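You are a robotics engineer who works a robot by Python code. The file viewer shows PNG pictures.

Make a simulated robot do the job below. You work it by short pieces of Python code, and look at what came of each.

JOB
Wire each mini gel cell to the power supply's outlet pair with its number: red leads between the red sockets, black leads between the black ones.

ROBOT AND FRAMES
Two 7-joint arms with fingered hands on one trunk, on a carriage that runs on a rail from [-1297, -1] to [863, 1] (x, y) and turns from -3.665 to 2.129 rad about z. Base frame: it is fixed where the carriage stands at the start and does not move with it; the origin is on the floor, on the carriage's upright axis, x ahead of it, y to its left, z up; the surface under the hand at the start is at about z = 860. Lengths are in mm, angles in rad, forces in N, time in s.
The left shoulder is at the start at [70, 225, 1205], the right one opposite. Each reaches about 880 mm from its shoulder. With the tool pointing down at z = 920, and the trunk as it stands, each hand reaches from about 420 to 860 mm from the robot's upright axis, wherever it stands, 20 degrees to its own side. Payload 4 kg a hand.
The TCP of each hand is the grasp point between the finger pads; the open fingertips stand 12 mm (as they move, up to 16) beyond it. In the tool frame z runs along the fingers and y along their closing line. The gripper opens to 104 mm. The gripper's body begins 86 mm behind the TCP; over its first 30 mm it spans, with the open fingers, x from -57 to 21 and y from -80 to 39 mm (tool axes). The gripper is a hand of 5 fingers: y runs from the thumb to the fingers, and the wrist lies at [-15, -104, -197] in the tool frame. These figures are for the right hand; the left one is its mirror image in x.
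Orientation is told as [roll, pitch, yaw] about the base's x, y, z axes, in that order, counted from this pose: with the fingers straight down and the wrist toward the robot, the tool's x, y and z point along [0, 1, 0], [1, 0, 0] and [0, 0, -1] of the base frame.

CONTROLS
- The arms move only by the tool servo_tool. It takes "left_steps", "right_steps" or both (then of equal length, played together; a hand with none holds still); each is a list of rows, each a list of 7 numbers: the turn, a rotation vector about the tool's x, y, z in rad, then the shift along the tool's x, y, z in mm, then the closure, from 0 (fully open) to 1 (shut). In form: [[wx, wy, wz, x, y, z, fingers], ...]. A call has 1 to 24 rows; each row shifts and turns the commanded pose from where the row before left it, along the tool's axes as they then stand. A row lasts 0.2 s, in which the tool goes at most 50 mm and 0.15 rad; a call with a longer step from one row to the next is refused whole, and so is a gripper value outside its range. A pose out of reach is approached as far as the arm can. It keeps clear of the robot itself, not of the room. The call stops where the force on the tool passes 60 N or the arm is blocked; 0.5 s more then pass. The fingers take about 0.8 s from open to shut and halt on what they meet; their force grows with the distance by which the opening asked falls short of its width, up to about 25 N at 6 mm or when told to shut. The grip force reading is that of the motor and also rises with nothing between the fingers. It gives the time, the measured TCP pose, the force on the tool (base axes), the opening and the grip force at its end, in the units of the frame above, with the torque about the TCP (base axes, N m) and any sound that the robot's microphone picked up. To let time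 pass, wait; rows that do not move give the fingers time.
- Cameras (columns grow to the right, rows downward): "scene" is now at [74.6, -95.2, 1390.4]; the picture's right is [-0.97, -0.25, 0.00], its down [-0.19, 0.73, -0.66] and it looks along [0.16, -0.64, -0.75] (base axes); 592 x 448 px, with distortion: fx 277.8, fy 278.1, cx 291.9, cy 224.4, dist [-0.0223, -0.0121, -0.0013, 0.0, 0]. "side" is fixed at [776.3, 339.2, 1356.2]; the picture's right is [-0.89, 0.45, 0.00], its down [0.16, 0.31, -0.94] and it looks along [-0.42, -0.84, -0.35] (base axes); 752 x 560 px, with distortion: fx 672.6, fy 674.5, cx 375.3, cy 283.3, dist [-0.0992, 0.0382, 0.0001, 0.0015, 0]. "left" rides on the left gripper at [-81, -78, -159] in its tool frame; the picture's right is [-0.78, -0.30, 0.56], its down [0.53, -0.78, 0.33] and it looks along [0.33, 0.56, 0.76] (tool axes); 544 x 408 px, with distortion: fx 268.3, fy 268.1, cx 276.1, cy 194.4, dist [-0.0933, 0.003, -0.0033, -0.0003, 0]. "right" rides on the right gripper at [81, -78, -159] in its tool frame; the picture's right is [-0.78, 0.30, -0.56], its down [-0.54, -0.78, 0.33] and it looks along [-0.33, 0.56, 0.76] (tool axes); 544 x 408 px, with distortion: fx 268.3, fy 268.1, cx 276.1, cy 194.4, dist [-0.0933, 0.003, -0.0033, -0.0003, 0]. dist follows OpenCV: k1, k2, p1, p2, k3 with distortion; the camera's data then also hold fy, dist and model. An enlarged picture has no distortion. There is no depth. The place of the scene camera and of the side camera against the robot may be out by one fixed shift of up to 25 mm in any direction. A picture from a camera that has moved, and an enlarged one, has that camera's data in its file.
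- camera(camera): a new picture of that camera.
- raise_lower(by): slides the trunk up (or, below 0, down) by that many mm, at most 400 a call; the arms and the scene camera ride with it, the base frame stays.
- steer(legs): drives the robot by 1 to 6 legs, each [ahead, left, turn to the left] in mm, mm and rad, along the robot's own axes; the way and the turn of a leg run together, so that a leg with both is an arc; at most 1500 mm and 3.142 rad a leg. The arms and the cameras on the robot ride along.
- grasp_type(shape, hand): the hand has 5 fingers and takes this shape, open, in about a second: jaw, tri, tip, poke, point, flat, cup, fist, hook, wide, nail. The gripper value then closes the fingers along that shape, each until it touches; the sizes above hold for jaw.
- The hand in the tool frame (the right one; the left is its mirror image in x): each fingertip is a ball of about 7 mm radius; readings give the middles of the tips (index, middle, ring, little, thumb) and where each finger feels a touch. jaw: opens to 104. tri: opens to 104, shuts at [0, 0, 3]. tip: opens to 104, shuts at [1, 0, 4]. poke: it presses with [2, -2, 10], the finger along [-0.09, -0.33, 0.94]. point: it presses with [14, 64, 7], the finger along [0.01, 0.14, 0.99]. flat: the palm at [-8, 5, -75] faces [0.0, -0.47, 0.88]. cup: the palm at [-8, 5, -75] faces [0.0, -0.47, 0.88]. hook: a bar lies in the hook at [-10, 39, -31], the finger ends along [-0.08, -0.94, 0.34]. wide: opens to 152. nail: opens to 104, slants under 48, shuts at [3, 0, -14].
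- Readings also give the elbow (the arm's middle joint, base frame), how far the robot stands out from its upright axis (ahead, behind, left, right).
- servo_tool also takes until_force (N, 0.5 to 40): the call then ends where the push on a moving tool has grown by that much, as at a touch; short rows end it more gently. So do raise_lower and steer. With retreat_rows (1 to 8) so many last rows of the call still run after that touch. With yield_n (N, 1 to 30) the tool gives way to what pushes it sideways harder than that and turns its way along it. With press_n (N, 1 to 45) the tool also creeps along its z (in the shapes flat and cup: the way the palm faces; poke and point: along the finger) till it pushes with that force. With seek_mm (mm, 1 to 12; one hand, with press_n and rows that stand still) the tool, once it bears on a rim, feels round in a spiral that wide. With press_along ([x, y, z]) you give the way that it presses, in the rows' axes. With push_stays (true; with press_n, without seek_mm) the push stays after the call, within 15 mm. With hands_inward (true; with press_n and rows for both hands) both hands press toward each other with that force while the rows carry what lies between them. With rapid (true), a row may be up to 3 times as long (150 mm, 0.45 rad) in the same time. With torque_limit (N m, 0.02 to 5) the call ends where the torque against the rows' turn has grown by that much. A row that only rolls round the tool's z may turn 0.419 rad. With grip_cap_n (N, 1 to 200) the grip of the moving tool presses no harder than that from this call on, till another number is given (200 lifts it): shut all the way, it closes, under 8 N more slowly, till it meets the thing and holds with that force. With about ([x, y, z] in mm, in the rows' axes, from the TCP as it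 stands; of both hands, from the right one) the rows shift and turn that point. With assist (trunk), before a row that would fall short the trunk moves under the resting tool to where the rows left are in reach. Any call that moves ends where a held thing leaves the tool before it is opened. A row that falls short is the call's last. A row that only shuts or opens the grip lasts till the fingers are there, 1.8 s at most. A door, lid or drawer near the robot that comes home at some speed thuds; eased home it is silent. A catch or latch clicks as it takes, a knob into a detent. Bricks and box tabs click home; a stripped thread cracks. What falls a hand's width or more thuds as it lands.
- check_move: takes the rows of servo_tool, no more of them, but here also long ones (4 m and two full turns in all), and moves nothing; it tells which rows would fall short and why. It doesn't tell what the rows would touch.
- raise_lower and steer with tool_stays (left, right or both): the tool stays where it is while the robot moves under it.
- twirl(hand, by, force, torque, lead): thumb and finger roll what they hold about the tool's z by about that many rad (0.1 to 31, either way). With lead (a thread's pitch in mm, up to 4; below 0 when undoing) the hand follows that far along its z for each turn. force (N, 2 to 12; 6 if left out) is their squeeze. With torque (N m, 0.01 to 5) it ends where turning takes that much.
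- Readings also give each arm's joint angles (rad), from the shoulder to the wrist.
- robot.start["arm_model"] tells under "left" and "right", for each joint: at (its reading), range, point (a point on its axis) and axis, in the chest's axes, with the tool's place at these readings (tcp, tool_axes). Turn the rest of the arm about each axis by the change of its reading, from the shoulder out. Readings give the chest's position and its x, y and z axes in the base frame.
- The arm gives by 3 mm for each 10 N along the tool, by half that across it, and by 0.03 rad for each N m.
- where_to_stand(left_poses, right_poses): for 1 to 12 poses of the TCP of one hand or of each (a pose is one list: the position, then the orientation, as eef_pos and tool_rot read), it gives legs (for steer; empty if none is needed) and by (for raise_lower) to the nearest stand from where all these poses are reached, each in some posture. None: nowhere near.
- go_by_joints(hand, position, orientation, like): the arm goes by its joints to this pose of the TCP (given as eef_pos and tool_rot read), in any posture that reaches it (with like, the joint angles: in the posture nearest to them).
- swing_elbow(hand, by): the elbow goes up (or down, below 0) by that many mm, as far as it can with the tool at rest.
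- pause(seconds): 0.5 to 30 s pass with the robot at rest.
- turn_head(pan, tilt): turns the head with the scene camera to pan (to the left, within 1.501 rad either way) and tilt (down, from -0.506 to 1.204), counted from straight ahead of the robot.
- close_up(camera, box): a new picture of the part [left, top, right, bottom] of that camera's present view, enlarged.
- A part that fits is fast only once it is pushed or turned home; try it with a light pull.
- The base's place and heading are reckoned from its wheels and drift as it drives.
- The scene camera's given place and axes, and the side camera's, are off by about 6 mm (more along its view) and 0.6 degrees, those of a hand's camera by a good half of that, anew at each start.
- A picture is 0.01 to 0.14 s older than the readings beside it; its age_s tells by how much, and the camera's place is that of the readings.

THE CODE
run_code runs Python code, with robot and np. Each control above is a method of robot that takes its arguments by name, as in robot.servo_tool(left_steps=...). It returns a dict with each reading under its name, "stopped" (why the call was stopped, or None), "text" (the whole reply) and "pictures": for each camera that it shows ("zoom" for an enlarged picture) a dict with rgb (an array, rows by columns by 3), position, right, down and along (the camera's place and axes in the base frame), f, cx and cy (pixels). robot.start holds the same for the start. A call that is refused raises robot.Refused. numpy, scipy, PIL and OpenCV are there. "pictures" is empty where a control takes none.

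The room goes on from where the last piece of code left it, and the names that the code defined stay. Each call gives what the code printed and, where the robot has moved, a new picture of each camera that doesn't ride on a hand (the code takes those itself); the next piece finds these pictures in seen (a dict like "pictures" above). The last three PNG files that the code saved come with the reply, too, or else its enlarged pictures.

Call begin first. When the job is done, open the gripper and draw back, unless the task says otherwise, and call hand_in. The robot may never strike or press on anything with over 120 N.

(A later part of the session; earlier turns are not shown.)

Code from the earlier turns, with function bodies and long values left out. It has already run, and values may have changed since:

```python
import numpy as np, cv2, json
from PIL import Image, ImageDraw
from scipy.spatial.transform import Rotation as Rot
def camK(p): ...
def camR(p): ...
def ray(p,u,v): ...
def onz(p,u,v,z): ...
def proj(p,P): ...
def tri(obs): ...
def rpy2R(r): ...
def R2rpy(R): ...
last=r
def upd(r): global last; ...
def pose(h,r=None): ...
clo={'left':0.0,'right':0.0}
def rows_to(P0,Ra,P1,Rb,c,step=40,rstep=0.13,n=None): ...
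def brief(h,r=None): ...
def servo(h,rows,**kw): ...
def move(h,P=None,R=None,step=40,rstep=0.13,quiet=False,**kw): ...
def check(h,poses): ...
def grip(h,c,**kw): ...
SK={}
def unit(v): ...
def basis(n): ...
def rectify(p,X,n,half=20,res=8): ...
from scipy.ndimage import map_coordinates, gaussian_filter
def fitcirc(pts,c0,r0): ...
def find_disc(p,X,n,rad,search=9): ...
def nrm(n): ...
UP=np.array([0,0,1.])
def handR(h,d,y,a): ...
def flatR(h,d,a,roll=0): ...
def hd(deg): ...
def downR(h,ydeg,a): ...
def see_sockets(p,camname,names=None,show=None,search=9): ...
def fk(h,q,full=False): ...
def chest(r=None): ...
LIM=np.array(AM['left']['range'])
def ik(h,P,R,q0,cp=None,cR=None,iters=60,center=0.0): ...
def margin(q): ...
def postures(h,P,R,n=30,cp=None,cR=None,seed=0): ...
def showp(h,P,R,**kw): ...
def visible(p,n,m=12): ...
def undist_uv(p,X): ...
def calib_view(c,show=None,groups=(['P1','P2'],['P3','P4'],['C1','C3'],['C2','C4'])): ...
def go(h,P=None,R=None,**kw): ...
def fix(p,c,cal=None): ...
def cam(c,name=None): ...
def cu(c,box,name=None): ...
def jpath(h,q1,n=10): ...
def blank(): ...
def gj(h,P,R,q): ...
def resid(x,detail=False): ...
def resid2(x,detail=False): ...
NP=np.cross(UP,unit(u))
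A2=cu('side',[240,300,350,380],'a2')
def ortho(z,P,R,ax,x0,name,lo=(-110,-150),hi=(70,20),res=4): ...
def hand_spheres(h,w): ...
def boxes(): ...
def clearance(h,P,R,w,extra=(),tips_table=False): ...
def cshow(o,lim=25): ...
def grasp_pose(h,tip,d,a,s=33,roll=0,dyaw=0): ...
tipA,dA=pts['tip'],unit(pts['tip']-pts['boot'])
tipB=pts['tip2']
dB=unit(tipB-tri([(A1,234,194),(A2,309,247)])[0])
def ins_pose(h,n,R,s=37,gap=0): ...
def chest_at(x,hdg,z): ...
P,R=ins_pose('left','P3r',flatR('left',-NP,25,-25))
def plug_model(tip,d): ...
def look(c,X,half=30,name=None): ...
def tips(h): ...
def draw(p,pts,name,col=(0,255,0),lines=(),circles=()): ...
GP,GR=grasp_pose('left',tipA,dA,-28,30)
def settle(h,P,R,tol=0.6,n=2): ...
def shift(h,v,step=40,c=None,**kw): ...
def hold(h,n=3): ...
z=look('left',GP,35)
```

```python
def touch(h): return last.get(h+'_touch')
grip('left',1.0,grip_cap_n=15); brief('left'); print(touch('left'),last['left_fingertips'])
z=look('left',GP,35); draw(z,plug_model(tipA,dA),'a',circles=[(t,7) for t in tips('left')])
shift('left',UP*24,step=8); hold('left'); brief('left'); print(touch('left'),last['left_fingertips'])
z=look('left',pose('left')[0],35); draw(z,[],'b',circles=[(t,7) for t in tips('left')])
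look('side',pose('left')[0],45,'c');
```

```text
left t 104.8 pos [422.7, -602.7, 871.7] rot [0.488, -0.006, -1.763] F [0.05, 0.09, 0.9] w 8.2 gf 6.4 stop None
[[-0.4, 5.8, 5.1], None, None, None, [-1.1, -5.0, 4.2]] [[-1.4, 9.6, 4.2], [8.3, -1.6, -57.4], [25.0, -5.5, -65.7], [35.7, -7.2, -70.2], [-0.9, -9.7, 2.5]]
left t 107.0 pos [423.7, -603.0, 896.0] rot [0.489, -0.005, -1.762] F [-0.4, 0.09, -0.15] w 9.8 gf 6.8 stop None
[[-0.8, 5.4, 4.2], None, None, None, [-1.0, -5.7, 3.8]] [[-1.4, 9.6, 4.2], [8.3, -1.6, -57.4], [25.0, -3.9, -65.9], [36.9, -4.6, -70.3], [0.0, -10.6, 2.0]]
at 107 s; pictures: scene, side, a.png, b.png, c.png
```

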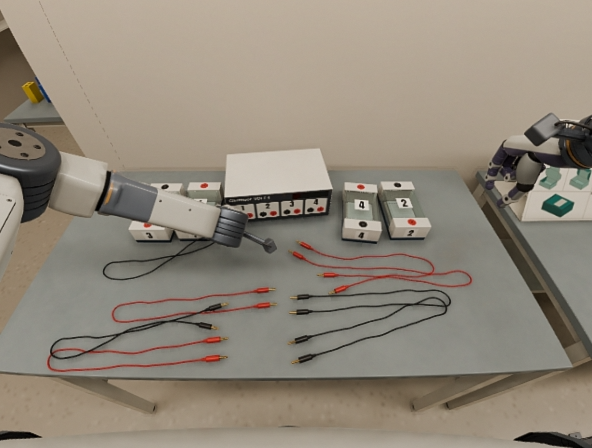

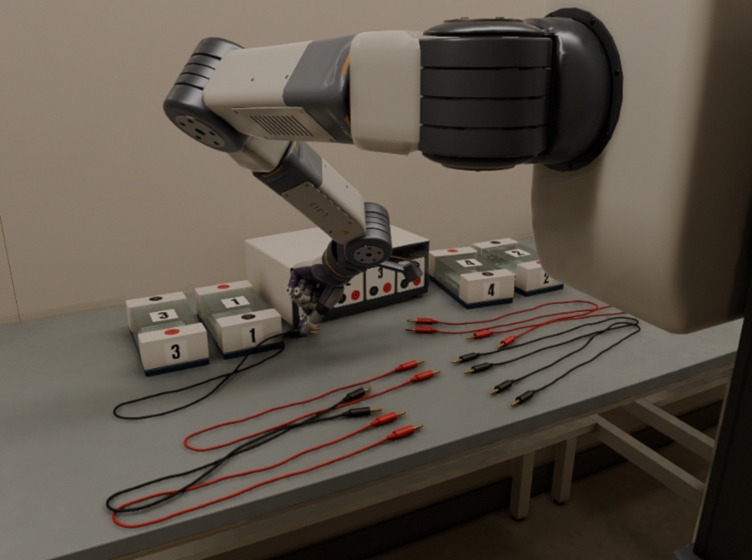

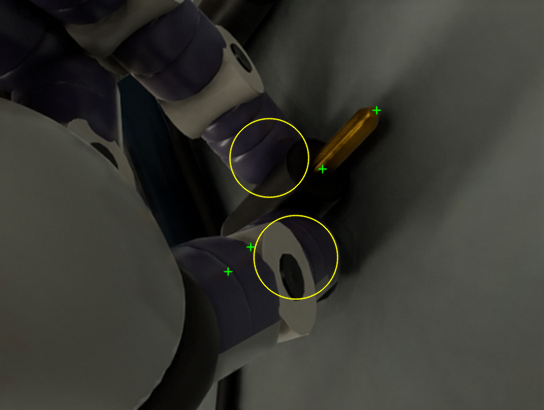

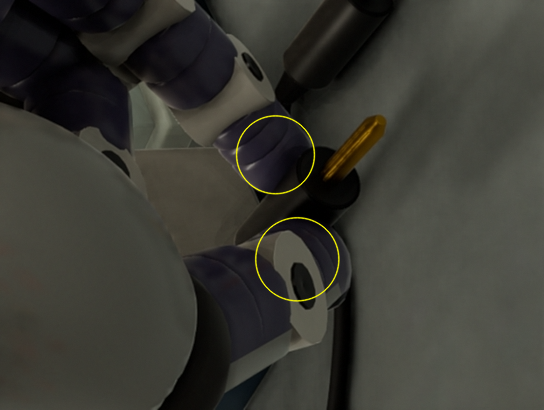

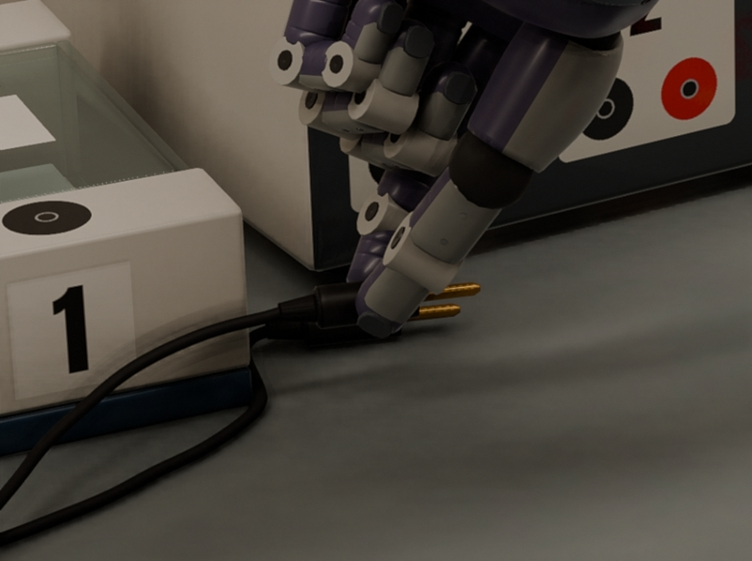

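```python
shift('left',[-40,35,-12],step=15)
z0=look('left',pose('left')[0],30)
servo('left',[[0,0,0,0,0,0,1.0]]*6,grip_cap_n=200); brief('left'); print(touch('left'),last['left_fingertips'])
z1=look('left',pose('left')[0],30)
upd(robot.pause(seconds=4)); brief('left'); print(touch('left'),last['left_fingertips'])
z2=look('left',pose('left')[0],30)
Image.fromarray(np.clip(np.hstack([z['rgb'][:,120:450] for z in (z0,z1,z2)])*1.8,0,255).astype(np.uint8)).save('a.png')
print(last['text'][:900])
```

```text
left t 109.8 pos [384.1, -567.8, 884.8] rot [0.488, -0.005, -1.763] F [-0.05, 0.12, -0.2] w 7.3 gf 11.3 stop None
[[-1.1, 5.8, 5.1], None, None, None, [-1.2, -5.3, 3.7]] [[-1.4, 9.6, 4.2], [8.3, -1.6, -57.4], [25.0, -3.9, -65.9], [36.9, -4.6, -70.3], [-0.2, -10.2, 3.1]]
left t 113.8 pos [384.1, -567.8, 884.8] rot [0.488, -0.005, -1.763] F [0.1, -0.08, 0.02] w 7.5 gf 11.3 stop None
[[-0.2, 5.4, 4.8], None, None, None, [-0.5, -4.6, 3.9]] [[-1.4, 9.6, 4.2], [8.3, -1.6, -57.4], [25.0, -3.9, -65.9], [36.9, -4.6, -70.3], [-0.2, -10.2, 3.1]]
time_s: 113.8
left_eef_pos: [384.1, -567.8, 884.8]
left_tool_rot: [0.488, -0.005, -1.763]
left_wrist_force: [0.3, 0.0, -0.6]
left_mean force: [0.1, -0.08, 0.02]
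left_ft_torque: [0.03, 0.06, -0.02]
left_gripper_width: 7.5
left_finger_force: 11.3
left_shape: tip
left_fingertips: [[-1.4, 9.6, 4.2], [8.3, -1.6, -57.4], [25.0, -3.9, -65.9], [36.9, -4.6, -70.3], [-0.2, -10.2, 3.1]]
left_touch: [[-0.2, 5.4, 4.8], -, -, -, [-0.5, -4.6, 3.9]]
left_joint angles: [1.508, 0.318, -2.26, 1.672, -2.559, 1.241, -1.63]
left_elbow: [565.9, -397.3, 1276.1]
right_eef_pos: [-119.6, -480.5, 1169.6]
right_tool_rot: [0.006, -0.001, -1.576]
right_wrist_force: [0.2, 0.4, 1.0]
right_mean force: [-0.03, 0.01, 0.06]
right_ft_torque: [-0.03, 0.01, -0.01]
right_gripper_width: 29.7
right_finger_force: 0.1
right_shape: tip
right_fingertips: [[0.2, 21.1, 4.3], [-8.5, -3.9, -46.6], [-24.4, -6.9, -55.6], [-36.0, -7.7, -62.
at 114 s; pictures: scene, side, a.png
```

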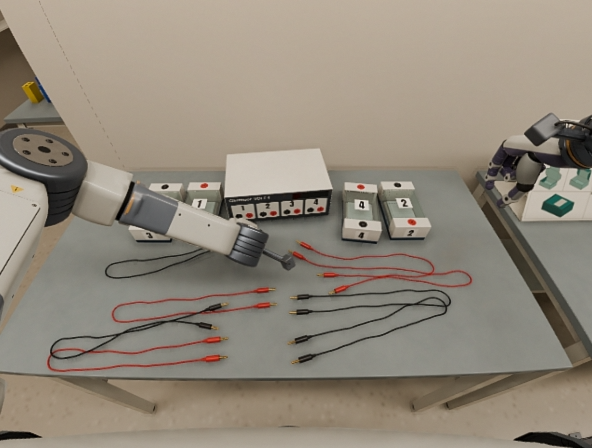

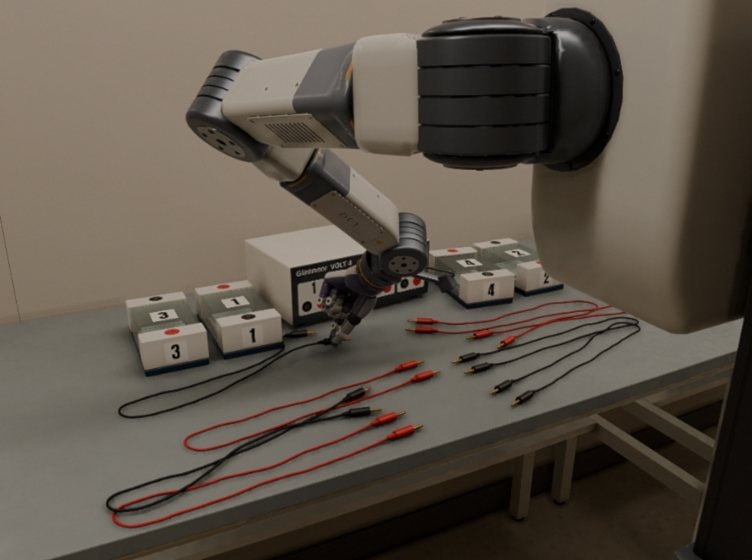

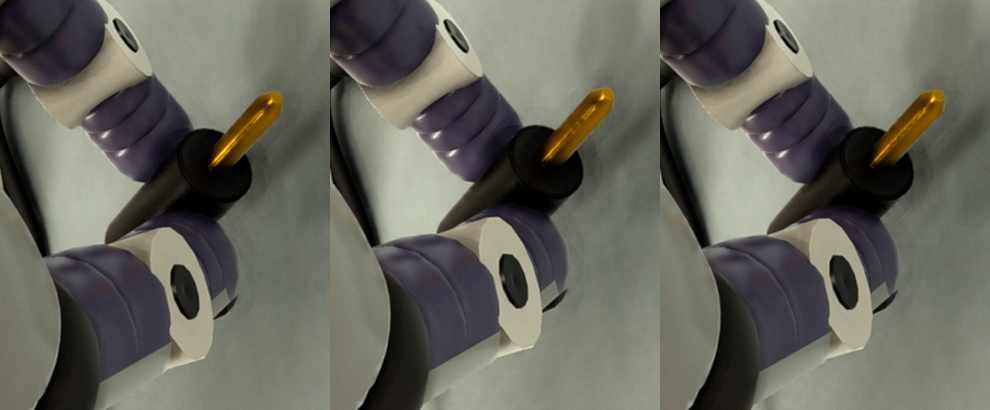

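```python
def put_down(h,xy,R=None,opn=0.76):
    P,R0_=pose(h); R=R0_ if R is None else R
    go(h,[xy[0],xy[1],P[2]],R,step=15,quiet=True); move(h,[xy[0],xy[1],878],R,step=10,quiet=True)
    shift(h,-UP*12,step=1,until_force=2.0); brief(h); shift(h,UP*0.7)
    grip(h,opn); shift(h,UP*40,step=10); brief(h)
put_down('left',(335,-535),flatR('left',hd(-90),-28))
GP,GR=grasp_pose('left',tipB,dB,-35,28,-10,-18); print(GP,cshow(clearance('left',GP+UP*3,GR,22)),[cshow(clearance('left',GP+UP*k+[0,k*.3,0],GR,22),12) for k in (10,20,40)])
go('left',GP+[0,45,45],GR,step=20); go('left',GP+[0,6,22],GR,step=10)
z=look('left',GP+UP*10,45); draw(z,plug_model(tipB,dB),'a',circles=[(t,7) for t in tips('left')])
look('side',pose('left')[0],70,'c');
```

```text
STOPPED stopped in row 8 (left hand): the force on the tool changed by as much as was asked; the commanded pose now lies on the row's line, as far along as the tool got
left t 117.7 pos [334.1, -535.9, 871.5] rot [0.493, 0.001, -1.572] F [-0.4, -1.0, 0.1] w 8.9 gf 13.6 stop stopped in row 8 (left hand): the force on the tool changed by as much as was asked; the commanded pose now lies on the row's line, as far along as the tool got
left t 120.7 pos [335.0, -536.4, 912.8] rot [0.491, 0.001, -1.572] F [0.8, 0.1, -0.3] w 27.7 gf 0.0 stop None
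[ 412.3 -641.   869.8] {'PS': 5.9, 'table': 13.3} [{'PS': 8.9}, {'PS': 11.9}, {}]
Traceback (most recent call last):
  File "code30", line 9, in <module>
    go('left',GP+[0,45,45],GR,step=20); go('left',GP+[0,6,22],GR,step=10)
    ~~^^^^^^^^^^^^^^^^^^^^^^^^^^^^^^^^
  File "code15", line 22, in go
    if not t.startswith('every row'): raise RuntimeError(t)
                                      ^^^^^^^^^^^^^^^^^^^^^
RuntimeError: left hand would fall short: row 2 (row 2: joint 3, 5 at its end (1 is at the shoulder); short by 5.0 mm and 0.035 rad; another posture of the arm reaches the last pose; with assist the robot looks for a place from which the rows are in reach)
left fingertips at the last pose, as now bent (base frame): [[405.0, -614.0, 915.0], [401.0, -576.0, 958.0], [411.0, -574.0, 973.0], [417.0, -574.0, 984.0], [424.0, -578.0, 909.0]]
at 121 s; pictures: scene, side
```

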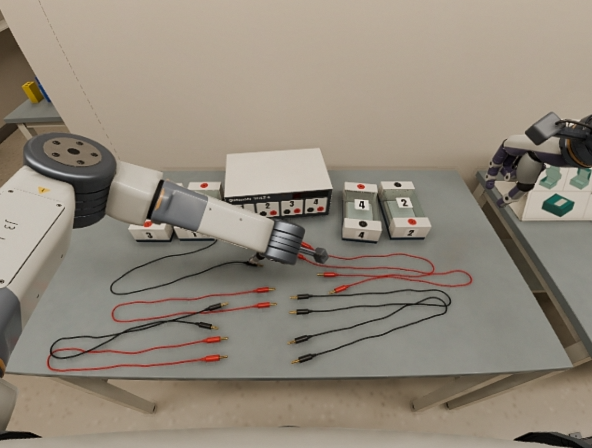

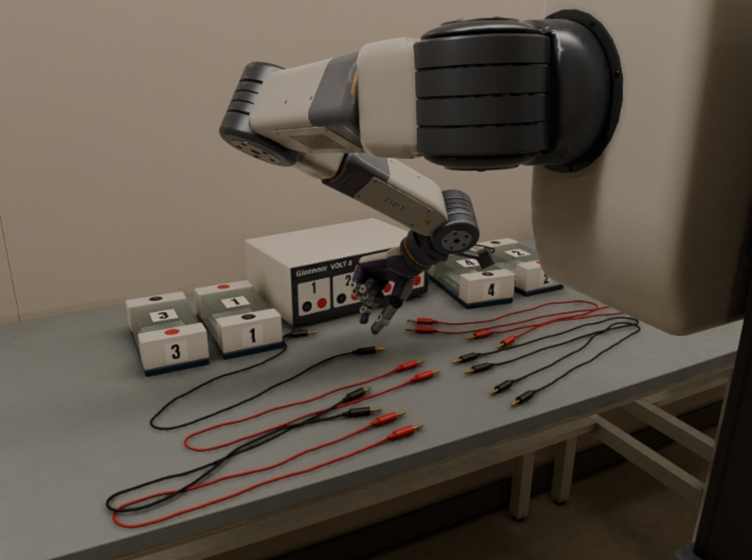

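```python
QN=[1.3,0.7,-1.5,1.8,0.8,-1.2,1.2]; QP=[1.3,0.7,-1.5,1.8,-2.2,1.2,-1.7]
def flip(h,P=None,R=None):
    P0,R0_=pose(h); P=P0 if P is None else np.array(P,float); R=R0_ if R is None else R
    q=np.array(last[h+'_joint angles']); k=np.pi*(1 if q[5]>0 else -1)
    q0=q+[0,0,0,0,k,-2*q[5],k]; q1,e,pp=ik(h,P,R,np.clip(q0,LIM[:,0],LIM[:,1]),center=0.3); assert e<1e-3 and q1[5]*q[5]<0,(q1,e)
    return gj(h,P,R,q1)
def goldmap(rgb):
    f=cv2.GaussianBlur(rgb.astype(np.float32),(0,0),0.7); R_,G,B=f[...,0],f[...,1],f[...,2]
    sat=(G-B)/(G+B+14); hue=(G+3)/(R_+3)
    return np.clip(sat/0.36,0,1)*np.clip((hue-0.36)/0.14,0,1)*np.clip((1.0-hue)/0.1,0,1)
def pin2d(p,tip,d,maxoff=14,dbg=None):
    "the pin's midline in a picture: centre of its round end, a second point, and its seen length"
    g=goldmap(p['rgb']); m=(g>0.5).astype(np.uint8); sc=p['f']/((tip-p['position'])@p['along'])
    k=max(1,int(sc*0.7)); m=cv2.morphologyEx(m,cv2.MORPH_CLOSE,cv2.getStructuringElement(cv2.MORPH_ELLIPSE,(2*k+1,2*k+1)))
    n,lab,st,cen=cv2.connectedComponentsWithStats(m); u0=proj(p,tip-d*8); best=None
    for i in range(1,n):
        if st[i,4]<10*sc*sc or st[i,4]>130*sc*sc: continue
        e=np.linalg.norm(cen[i]-u0)/sc
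        if e<maxoff and (best is None or e<best[0]): best=(e,i)
    if best is None: return None
    ys,xs=np.nonzero(lab==best[1]); Q=np.c_[xs,ys].astype(float); c=Q.mean(0); a=np.linalg.svd(Q-c,full_matrices=False)[2][0]
    if a@(proj(p,tip)-proj(p,tip-d*10))<0: a=-a
    gg=np.maximum(g*cv2.dilate((lab==best[1]).astype(np.uint8),np.ones((5,5),np.uint8)),cv2.erode((lab==best[1]).astype(np.uint8),np.ones((3,3),np.uint8)))
    for it in range(2):
        b=np.array([-a[1],a[0]]); t=(Q-c)@a; lo,hi=t.min(),t.max(); ts=np.arange(lo+2.2*sc,hi-2.5*sc,1.0); ss=np.arange(-4*sc,4*sc,0.25)
        if len(ts)<5: return None
        G_=c+ts[:,None,None]*a+ss[None,:,None]*b; v=map_coordinates(gg,[G_[...,1],G_[...,0]],order=1)>0.5
        ok=v.any(1); e1=ss[v.argmax(1)]; e2=ss[len(ss)-1-v[:,::-1].argmax(1)]; wd=e2-e1; ok&=np.abs(wd-np.median(wd))<0.25*sc+0.6
        if ok.sum()<4: return None
        k1,k0=np.polyfit(ts[ok],((e1+e2)/2)[ok],1); c=c+k0*b; a=unit(a+k1*b)
    t=(Q-c)@a; hi=t.max()+0.4; o=dict(p=p,end=c+a*(hi-1.8*sc),back=c+a*t.min(),a=a,L=(t.max()-t.min())/sc,W=np.median(wd)/sc,sc=sc)
    return o
def show_pins(os_,name,size=260):
    ims=[]
    for o in os_:
        if o is None: ims.append(np.zeros((size,size,3),np.uint8)); continue
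        k=size/(44*o['sc']); c=o['end']-o['a']*12*o['sc']; M=np.array([[k,0,size/2-k*c[0]],[0,k,size/2-k*c[1]]])
        im=np.clip(cv2.warpAffine(o['p']['rgb'],M,(size,size),flags=cv2.INTER_CUBIC)*1.6,0,255).astype(np.uint8); T=lambda u:tuple(int(16*x) for x in M@[*u,1])
        cv2.line(im,T(o['end']),T(o['end']-o['a']*40*o['sc']),(0,255,255),1,cv2.LINE_AA,4); cv2.circle(im,T(o['end']),int(16*k*o['sc']*2),(0,255,0),1,cv2.LINE_AA,4); ims.append(im)
    Image.fromarray(np.hstack(ims)).save(name+'.png')
def table_plug(c,tip,d,z=866.,maxoff=14):
    p=look(c,tip-d*20,40); o=pin2d(p,tip,d,maxoff)
    if o is None: return None,None,None
    e=onz(p,*o['end'],z); b=onz(p,*o['back'],z); d=unit(e-b); return e+d*1.8,d,o
go('left',[400,-500,1060],flatR('left',hd(-90),0)); go('left',[560,-480,1150],flatR('left',hd(-90),0))
flip('left')
os_=[]
for t,d in [(tipB,dB),(np.array([306,-536,866.]),hd(-90))]:
    for c in ['scene','side']:
        t1,d1,o=table_plug(c,t,d); os_.append(o); print(c,t1,None if o is None else (d1*100,o['L'],o['W']))
show_pins(os_,'a')
```

```text
left t 122.7 pos [401.6, -498.1, 1061.6] rot [-0.002, 0.002, -1.567] F [0.1, -0.6, -0.4] w 27.7 gf 0.1 stop None
left t 124.3 pos [558.3, -483.7, 1150.3] rot [-0.001, 0.004, -1.568] F [-0.1, 0.0, -0.6] w 27.7 gf 0.1 stop None
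  OFF by 4.1 mm 0.005 rad
left t 130.1 pos [559.1, -482.9, 1150.0] rot [0.0, 0.001, -1.572] F [-0.1, 0.0, 0.5] w 27.7 gf 0.1 stop None
  q [1.405, 1.367, -1.255, 2.231, 1.145, -1.295, 0.901] elbow [805.3, -159.9, 1301.3]
scene [ 385.4 -638.2  866. ] (array([-98.3,  18.2,   0. ]), np.float64(18.92130032555487), np.float64(4.394804290183528))
side [ 385.2 -638.3  866. ] (array([-98.2,  18.8,   0. ]), np.float64(17.743222103715567), np.float64(3.763791689400865))
scene [ 311.4 -526.9  866. ] (array([-98.2,  18.8,   0. ]), np.float64(18.858359149463528), np.float64(4.146789206779384))
side [ 311.4 -526.8  866. ] (array([-98.2,  19. ,   0. ]), np.float64(16.73343783434506), np.float64(3.716776571131967))
at 130 s; pictures: scene, side, a.png
```

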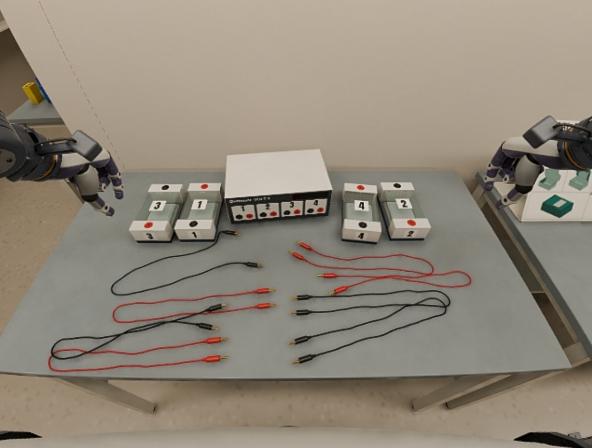

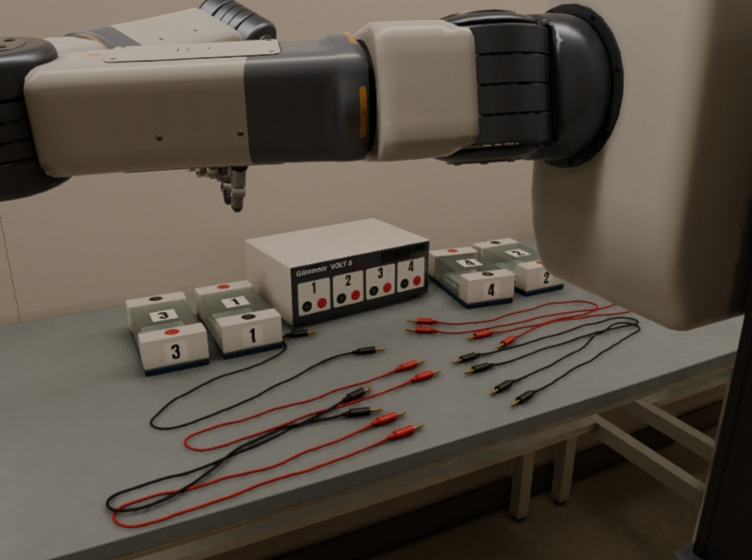

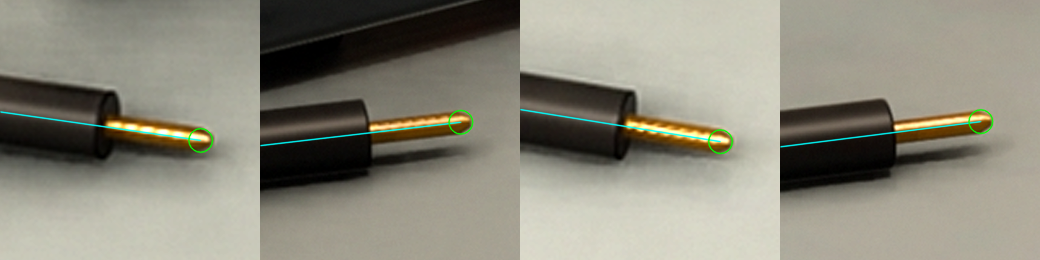

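```python
tipB,dB=np.array([385.3,-638.2,866]),unit([-98.2,18.5,0])
GP,GR=grasp_pose('left',tipB,dB,-35,29,-10,-18); print(GP,cshow(clearance('left',GP+UP*3,GR,22)))
go('left',[430,-540,1040],flatR('left',hd(-100),-20))
go('left',GP+[0,55,70],GR,step=20); grip('left',0.79); go('left',GP+[0,6,22],GR,step=10); settle('left',GP+[0,6,22],GR); print(last['left_joint angles'],last['left_elbow'])
z=look('left',GP+UP*10,45); draw(z,plug_model(tipB,dB),'a',circles=[(t,7) for t in tips('left')])
look('side',pose('left')[0],70,'c');
```

```text
[ 412.3 -642.2  869.8] {'PS': 4.8, 'table': 13.3}
left t 131.5 pos [428.7, -541.1, 1039.2] rot [0.353, 0.002, -1.739] F [-0.6, 0.1, -0.3] w 27.7 gf 0.0 stop None
left t 133.1 pos [413.1, -586.6, 940.7] rot [0.61, -0.175, -2.074] F [-0.1, 0.3, -0.4] w 27.7 gf 0.1 stop None
left t 135.8 pos [411.1, -636.4, 891.9] rot [0.608, -0.172, -2.064] F [-0.7, -0.7, -0.3] w 22.0 gf 0.0 stop None
[1.108, 0.586, -1.747, 1.59, 0.024, -1.054, 1.011] [644.8, -334.0, 1175.7]
at 137 s; pictures: scene, side, a.png, c.png
```

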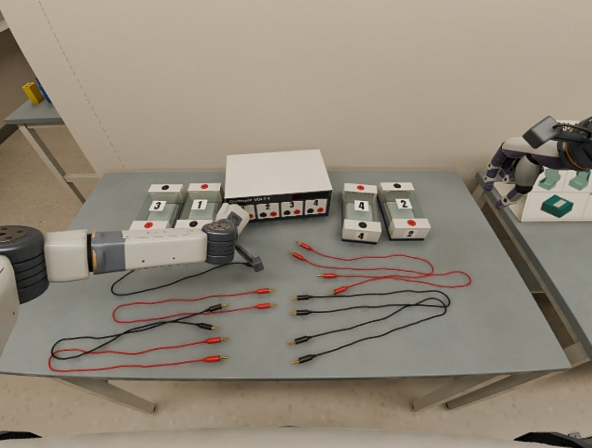

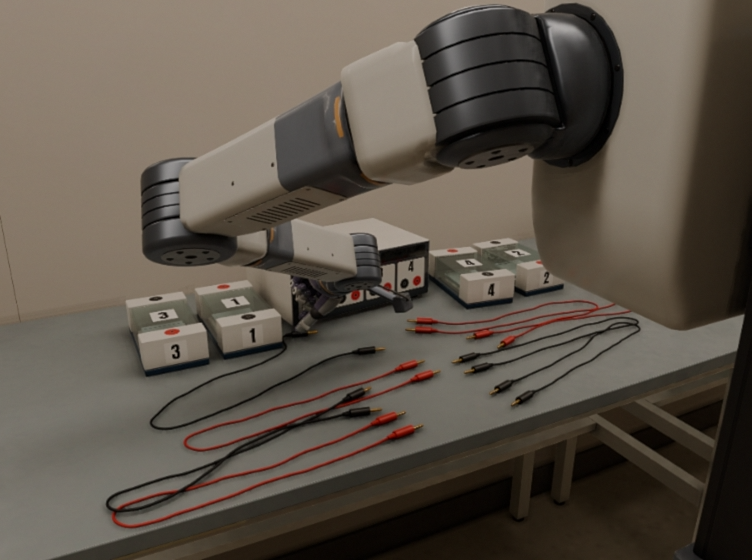

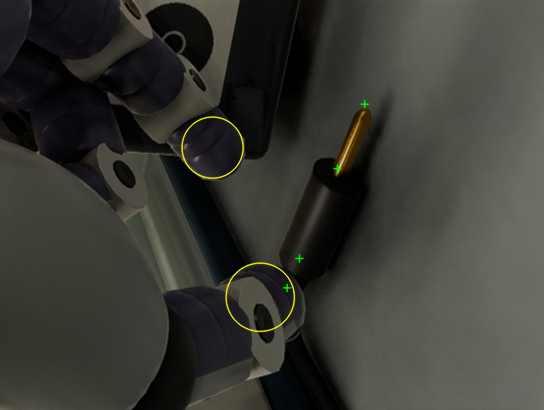

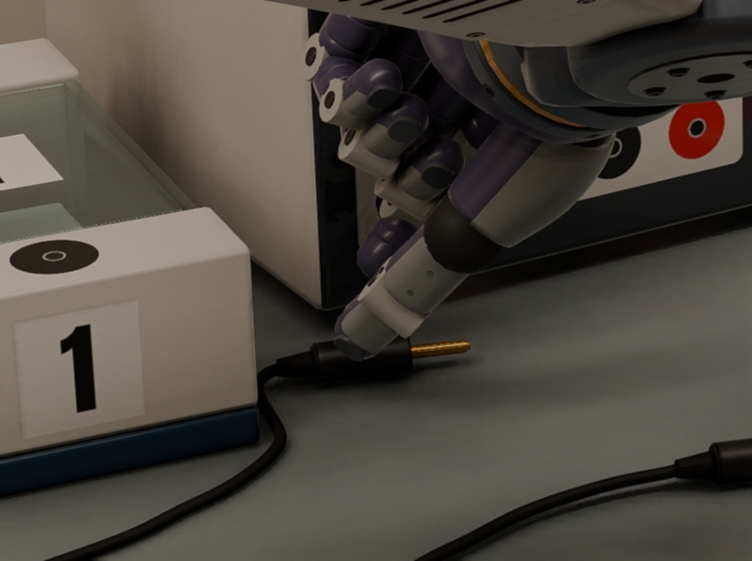

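```python
GP,GR=grasp_pose('left',tipB,dB,-35,29,-5,-18); GP=GP+[0,1.5,0]; print(cshow(clearance('left',GP+UP*3,GR,22)))
move('left',GP+UP*14,GR,step=5,until_force=2.5)
shift('left',-UP*16,step=1,until_force=2.0); hold('left'); brief('left'); print(touch('left'),tips('left'))
if last['left_eef_pos'][2]<877:
    grip('left',1.0,grip_cap_n=10); brief('left'); print(touch('left'))
    shift('left',[-4,6,6],step=4); shift('left',[-20,22,4],step=8); hold('left'); brief('left'); print(touch('left'))
look('side',pose('left')[0],70,'c');
```

```text
{'PS': 3.5, 'table': 15.9}
left t 137.8 pos [412.4, -641.6, 883.3] rot [0.615, -0.088, -2.067] F [0.6, 0.2, 0.7] w 22.0 gf 0.0 stop None
STOPPED stopped in row 12 (left hand): the force on the tool changed by as much as was asked; the commanded pose now lies on the row's line, as far along as the tool got
left t 141.6 pos [412.4, -640.3, 873.1] rot [0.611, -0.082, -2.067] F [0.2, -0.04, 0.64] w 23.0 gf 0.0 stop None
[None, None, None, None, [-2.5, -22.4, 11.3]] [array([ 406.2, -656.8,  870.9]), array([ 423.2, -624.4,  868.8])]
left t 143.1 pos [412.4, -640.1, 874.6] rot [0.611, -0.086, -2.065] F [0.22, -0.07, 1.05] w 7.2 gf 5.9 stop None
[[-3.7, 4.0, 4.5], None, None, None, [-1.0, -3.5, 4.6]]
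STOPPED stopped in row 4 (left hand): the held thing left the tool; the commanded pose is now the measured one
left t 146.5 pos [395.9, -622.2, 882.3] rot [0.611, -0.085, -2.067] F [-0.09, -0.08, 0.93] w 0.0 gf 10.2 stop None
None
at 147 s; pictures: scene, side, c.png
```

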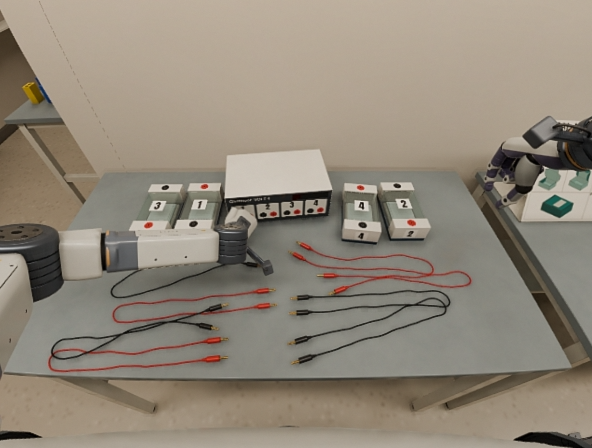

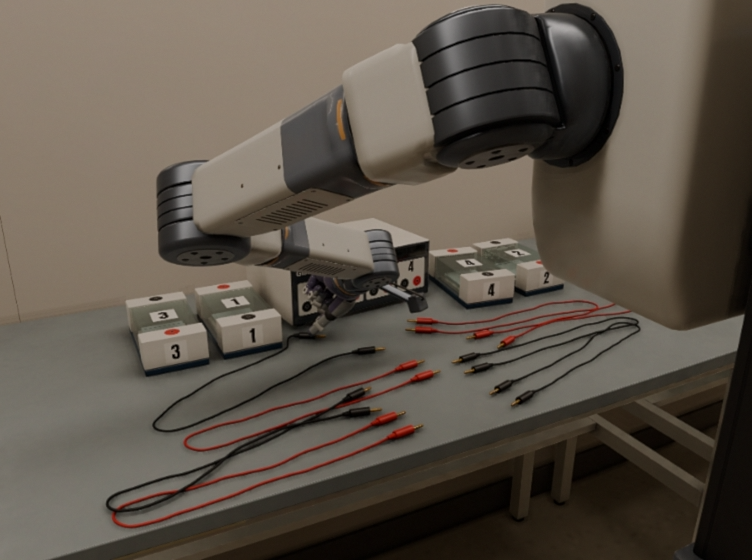

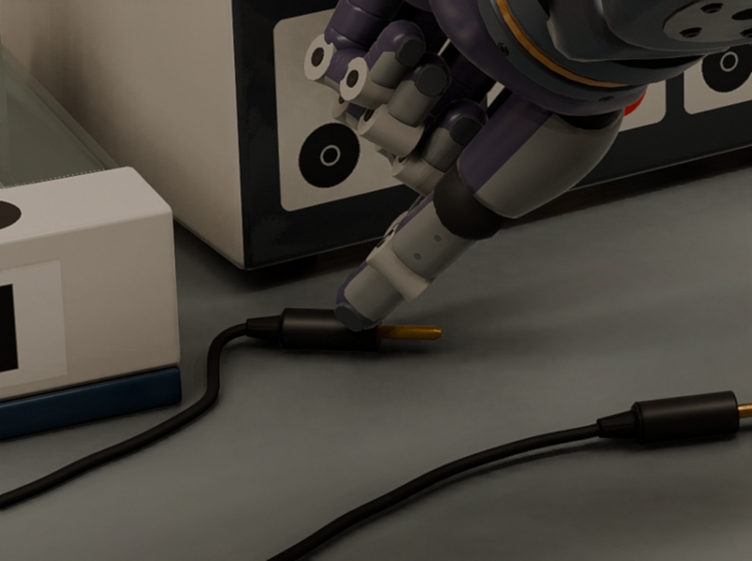

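```python
shift('left',[0,15,25],step=10); grip('left',0.78)
for c in ['left','side']:
    t1,d1,o=table_plug(c,np.array([375,-625,866.]),dB,maxoff=25); print(c,t1,None if o is None else d1*100)
tipB,dB=t1,d1
for a in [-25,-15,0,15,25]:
    for s_ in [28,34]:
        print(a,s_,cshow(clearance('left',*grasp_pose('left',tipB,dB,a,s_),23)))
blank()
```

```text
left [ 378.2 -611.   866. ] [-84.6  53.3   0. ]
side [ 380.3 -613.5  866. ] [-85.2  52.4   0. ]
-25 28 {'PS': 11.3, 'table': 12.6}
-25 34 {'PS': 7.6, 'table': 12.6, 'C1': 24.6}
-15 28 {'PS': 6.0, 'table': 13.5, 'C1': 19.8}
-15 34 {'PS': 2.6, 'table': 13.5, 'C1': 14.8}
0 28 {'PS': -4.7, 'C1': 6.7, 'table': 14.0}
0 34 {'PS': -5.5, 'C1': 1.6, 'table': 14.0}
15 28 {'PS': -9.6, 'C1': -4.6, 'table': 13.5}
15 34 {'C1': -9.3, 'PS': -9.2, 'table': 13.5}
25 28 {'C1': -11.7, 'PS': -9.3, 'table': 12.6}
25 34 {'C1': -16.9, 'PS': -8.9, 'table': 12.6}
at 151 s; pictures: scene, side, blank.png
```

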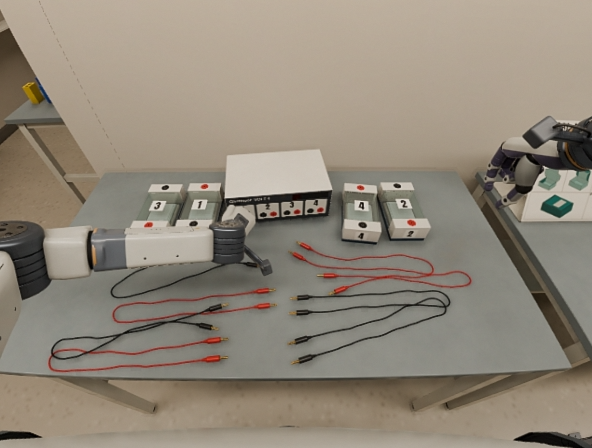

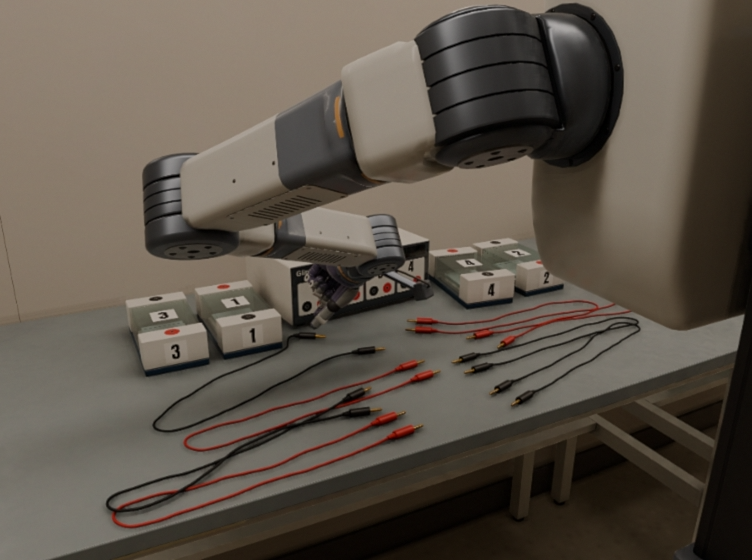

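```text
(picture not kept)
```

```python
def servo(h,rows,**kw):
    for i in range(0,len(rows),24):
        r=upd(robot.servo_tool(**{h+'_steps':rows[i:i+24]},**kw))
        if r['stopped']:
            if 'changed by as much' not in r['stopped']: print('STOPPED',r['stopped'])
            break
    return r
def brief(h,r=None):
    r=r or last
    print(h,'t',r['time_s'],'pos',r[h+'_eef_pos'],'F',r.get(h+'_mean force',r[h+'_wrist_force']),'w',r[h+'_gripper_width'],'gf',r[h+'_finger_force'],('stop:'+r['stopped'][:40]) if r['stopped'] else '')
def force(h): return np.array(last.get(h+'_mean force',last[h+'_wrist_force']))
def descend_pinch(h,GP,GR,press=1.3,cap=200):
    move(h,GP+UP*8,GR,step=6,quiet=True); settle(h,GP+UP*8,GR)
    r=shift(h,-UP*12,step=1,until_force=2.0); assert r['stopped'],'no touch'
    assert last[h+'_eef_pos'][2]<875.5,('touched too high',last[h+'_eef_pos'],touch(h))
    shift(h,-UP*press); hold(h); brief(h); print('  touch',touch(h),tips(h))
    grip(h,1.0,grip_cap_n=cap); hold(h); brief(h); print('  touch',touch(h),tips(h))
def lift(h,dz=25):
    shift(h,UP*8,step=4); shift(h,UP*(dz-8),step=10); hold(h); brief(h); print('  touch',touch(h)); assert last[h+'_gripper_width']>4,'empty'
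tipB=np.array([379.3,-612.2,866]); GP,GR=grasp_pose('left',tipB,dB,-25,31,2)
go('left',GP+UP*30,GR,step=15)
descend_pinch('left',GP,GR); lift('left',12)
look('side',pose('left')[0],45,'c');
```

```text
left t 151.8 pos [404.2, -628.4, 902.1] F [0.1, 0.0, -0.2] w 22.1 gf 0.1 
left t 157.6 pos [404.9, -625.6, 872.8] F [-0.34, 0.02, 2.32] w 26.1 gf 0.0 
  touch [[-2.8, 19.8, 11.5], None, None, None, None] [array([ 397.1, -641.6,  869.3]), array([ 416.8, -609.9,  871. ])]
left t 160.1 pos [403.5, -627.7, 877.9] F [0.39, -0.39, 9.78] w 4.4 gf 5.1 
  touch [[-2.3, 2.3, 5.7], None, None, None, [0.3, -3.2, 6.1]] [array([ 400.8, -631.6,  874.3]), array([ 408.4, -626.2,  878.5])]
STOPPED stopped in row 1 (left hand): the held thing left the tool; the commanded pose is now the measured one
left t 163.1 pos [404.9, -626.0, 884.8] F [-0.15, 0.26, -0.19] w 0.5 gf 17.1 
  touch None
Traceback (most recent call last):
  File "code35", line 23, in <module>
    descend_pinch('left',GP,GR); lift('left',12)
                                 ~~~~^^^^^^^^^^^
  File "code35", line 20, in lift
    shift(h,UP*8,step=4); shift(h,UP*(dz-8),step=10); hold(h); brief(h); print('  touch',touch(h)); assert last[h+'_gripper_width']>4,'empty'
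                                                                                                           ^^^^^^^^^^^^^^^^^^^^^^^^^^
AssertionError: empty
at 163 s; pictures: scene, side
```

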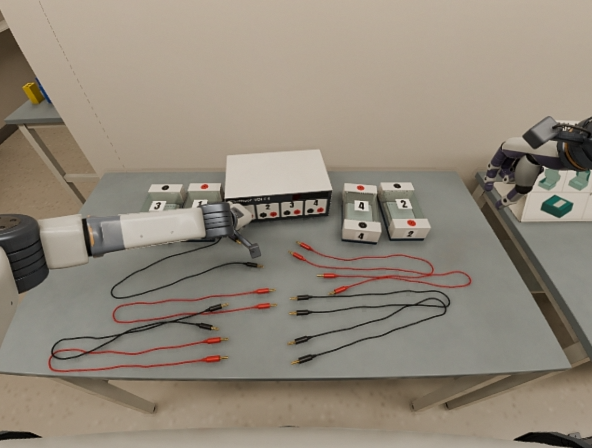

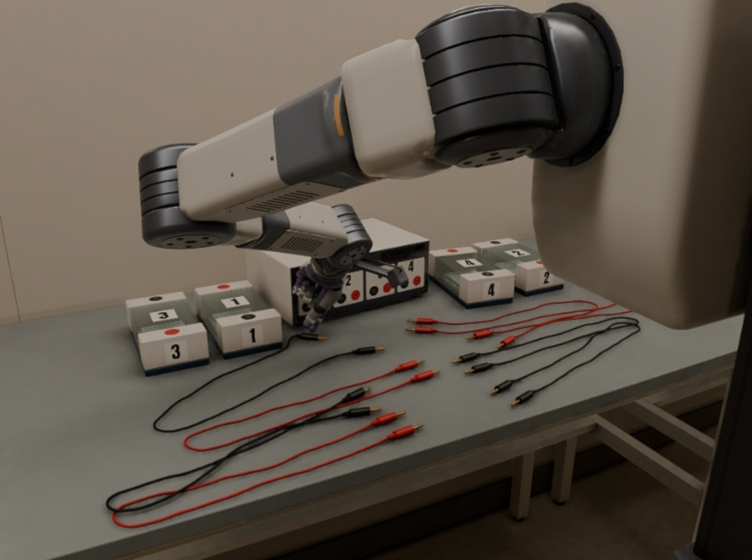

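```python
shift('left',[0,25,40],step=15); go('left',[420,-520,1020],flatR('left',hd(-90),0))
P=np.array([400,-500,1010.]); d=unit(P+[0,0,20]-A2['position']); y=unit(np.cross(UP,d)); R=handR('left',d,y,0)
go('left',P,R); print(last['left_joint angles'])
upd(robot.grasp_type(shape='nail',hand='left')); clo['left']=0
for c,nm in [(0.78,'a'),(0.9,'b')]:
    grip('left',c); print(last['left_gripper_width'],last['left_fingertips'])
    P,R=pose('left'); z=look('side',P-R[:,2]*35,65); ortho(z,P,R,1,0,nm,lo=(-70,-80),hi=(60,15),res=5)
```

```text
left t 166.3 pos [418.7, -519.3, 1020.7] F [0.2, -0.1, 0.2] w 0.0 gf 25.4 
left t 168.8 pos [399.7, -500.5, 1009.5] F [0.6, 0.7, 0.5] w 0.0 gf 25.3 
[1.496, 0.363, -1.789, 1.618, 1.267, -2.016, 2.306]
22.4 [[-1.6, 18.3, -14.1], [8.6, -3.6, -47.4], [24.7, -6.7, -56.1], [37.5, -7.8, -61.9], [-1.1, -19.2, -15.3]]
9.9 [[-4.8, 9.5, -14.2], [9.4, -4.5, -47.6], [24.7, -6.7, -56.1], [36.3, -7.5, -61.8], [-2.7, -11.8, -15.5]]
at 173 s; pictures: scene, side, a.png, b.png
```

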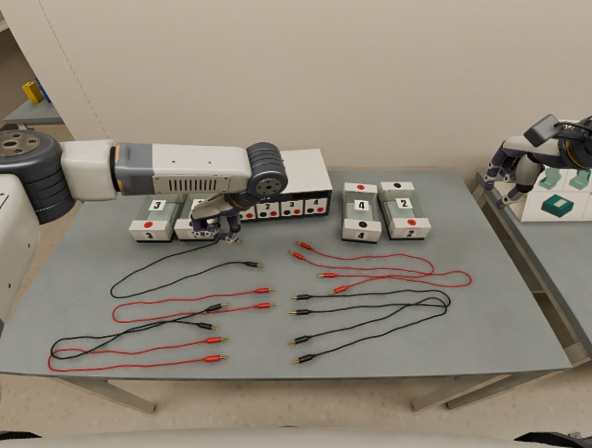

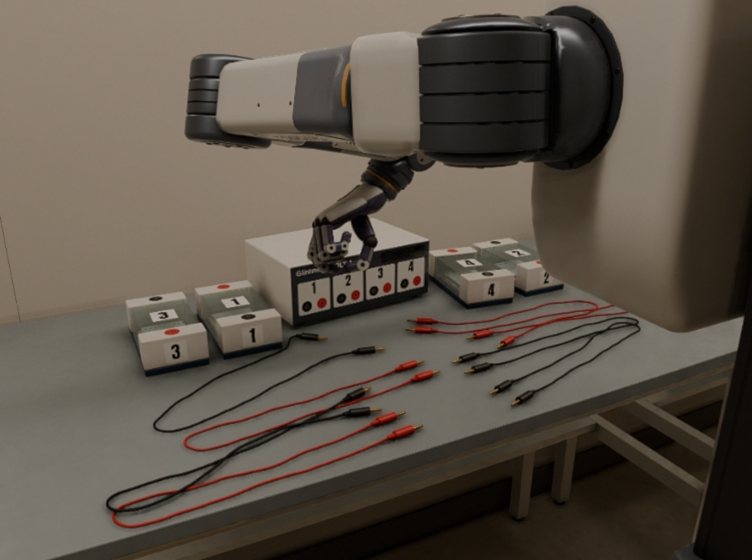

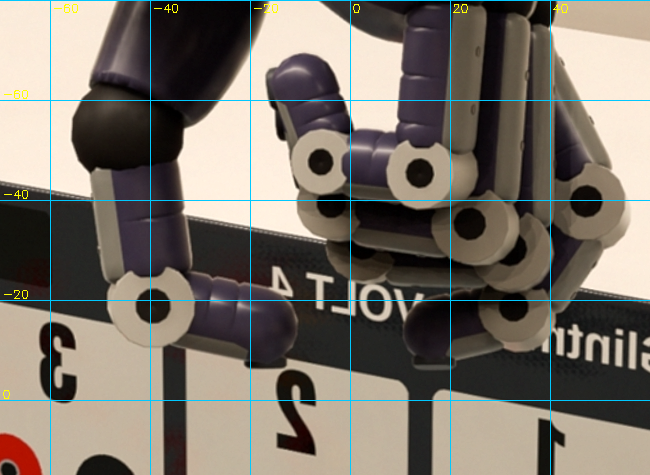

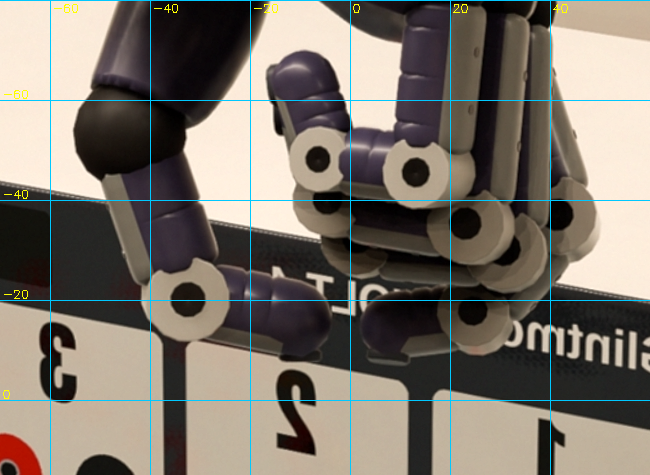

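```python
go('left',[420,-520,1020],flatR('left',hd(-90),0))
upd(robot.grasp_type(shape='tip',hand='left')); clo['left']=0; grip('left',0.79)
for c in ['scene','side']:
    t1,d1,o=table_plug(c,np.array([380,-613,866.]),dB,maxoff=25); print(c,t1,None if o is None else d1*100)
tipB,dB=t1,d1
GP,GR=grasp_pose('left',tipB,dB,-25,31,-0.5); print(GP,cshow(clearance('left',GP+UP*2,GR,23)))
go('left',GP+[0,25,60],GR,step=20); go('left',GP+UP*20,GR,step=10)
def down_touch(h,GP,GR):
    move(h,GP+UP*8,GR,step=6,quiet=True); settle(h,GP+UP*8,GR)
    r=shift(h,-UP*12,step=1,until_force=2.0); assert r['stopped'],'no touch'
    hold(h); brief(h); print('  touch',touch(h),tips(h))
    assert last[h+'_eef_pos'][2]<875.5,'touched too high'
def centre_err(h,tip,d,name='a'):
    t1,d1,o=table_plug(h,tip,d); P,R=pose(h); mid=np.mean(tips(h),0); y=unit([R[0,1],R[1,1],0])
    s=(t1-mid)@d1; off=(t1-d1*s-mid)@y; yaw=np.degrees(np.arcsin(d1@y))
    print('  hand cam: tip',t1,'s %.1f, plug off toward index %.1f, yaw %.1f'%(s,off,yaw))
    draw(o['p'],plug_model(t1,d1),name,circles=[(t,7) for t in tips(h)]); return off,y,s
down_touch('left',GP,GR); off,y,s_=centre_err('left',tipB,dB)
```

```text
left t 175.6 pos [422.2, -519.6, 1020.6] F [0.6, -0.5, 1.5] w 9.9 gf 0.1 
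scene [ 380.9 -604.3  866. ] [-78.5  61.9   0. ]
side [ 381.  -604.1  866. ] [-77.8  62.8   0. ]
[ 404.  -622.7  870.2] {'table': 14.9, 'PS': 16.0}
left t 180.5 pos [402.8, -598.8, 929.5] F [-0.1, 0.5, -1.0] w 20.7 gf 0.0 
left t 181.8 pos [404.2, -622.4, 890.3] F [-0.6, 0.3, 0.5] w 20.7 gf 0.1 
left t 186.6 pos [402.7, -622.7, 873.6] F [0.02, 0.02, 0.64] w 20.7 gf 0.0 
  touch [None, None, None, None, [-3.8, -22.4, 11.5]] [array([ 391.9, -638.5,  870.3]), array([ 415.4, -609.1,  870.7])]
  hand cam: tip [ 380.4 -603.2  866. ] s 31.0, plug off toward index -0.9, yaw -0.6
at 187 s; pictures: scene, side, a.png
```

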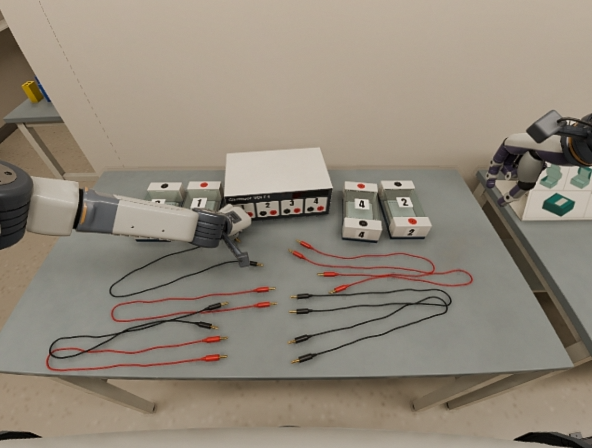

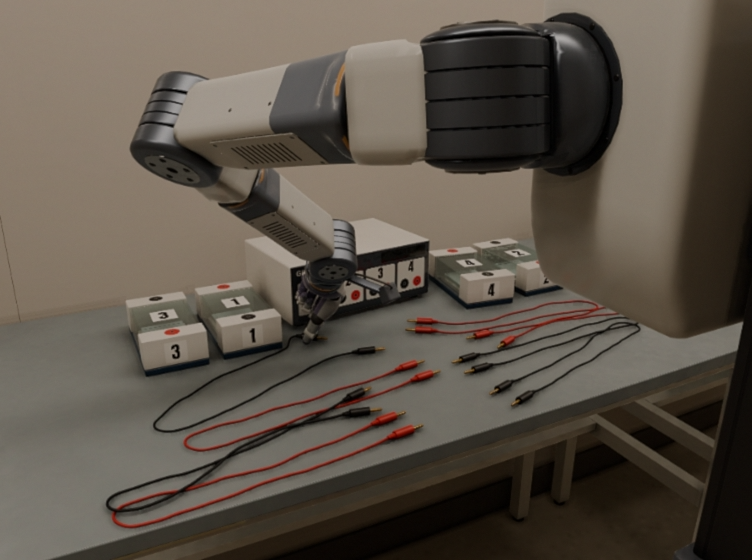

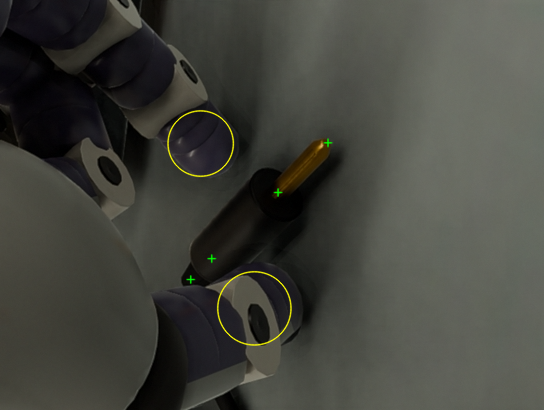

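```python
shift('left',-UP*0.8)
ims=[]
def snap(h,half=24):
    P,R=pose(h); z=look(h,P+R[:,2]*4,half); ims.append(np.clip(z['rgb'][40:370,130:420]*2.0,0,255).astype(np.uint8)); return z
clo['left']=1.0
for cap in [3,6,12,200]:
    servo('left',[[0,0,0,0,0,0,1.0]],grip_cap_n=cap); hold('left',4); brief('left'); print('  ',cap,touch('left'),last['left_fingertips'][0],last['left_fingertips'][4]); snap('left')
    if last['left_eef_pos'][2]>875.5: break
Image.fromarray(np.hstack(ims)).save('a.png')
```

```text
left t 189.3 pos [402.2, -622.4, 873.6] F [-0.45, -0.27, 2.86] w 5.4 gf 3.0 
   3 [[-1.8, 7.7, 7.6], None, None, None, [0.1, -4.8, 5.6]] [-1.0, 10.2, 3.8] [0.2, -11.4, 3.2]
left t 191.0 pos [402.6, -622.5, 873.4] F [-0.4, -0.14, 2.39] w 6.2 gf 6.1 
   6 [[-2.1, 5.7, 5.3], None, None, None, [0.1, -4.1, 5.2]] [-1.1, 9.9, 3.2] [0.2, -11.4, 3.2]
left t 192.6 pos [402.5, -622.4, 873.6] F [0.09, 0.02, 2.92] w 3.7 gf 12.1 
   12 [[-0.9, 6.0, 5.5], None, None, None, [-0.8, -5.0, 4.7]] [-1.1, 9.9, 3.2] [0.9, -10.3, 2.3]
left t 194.2 pos [402.6, -622.5, 874.0] F [0.17, -0.3, 3.34] w 3.0 gf 25.2 
   200 [[-1.8, 5.9, 5.3], None, None, None, [1.1, -5.1, 3.8]] [-0.8, 8.7, 3.4] [0.6, -8.1, 3.1]
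at 194 s; pictures: scene, side, a.png
```

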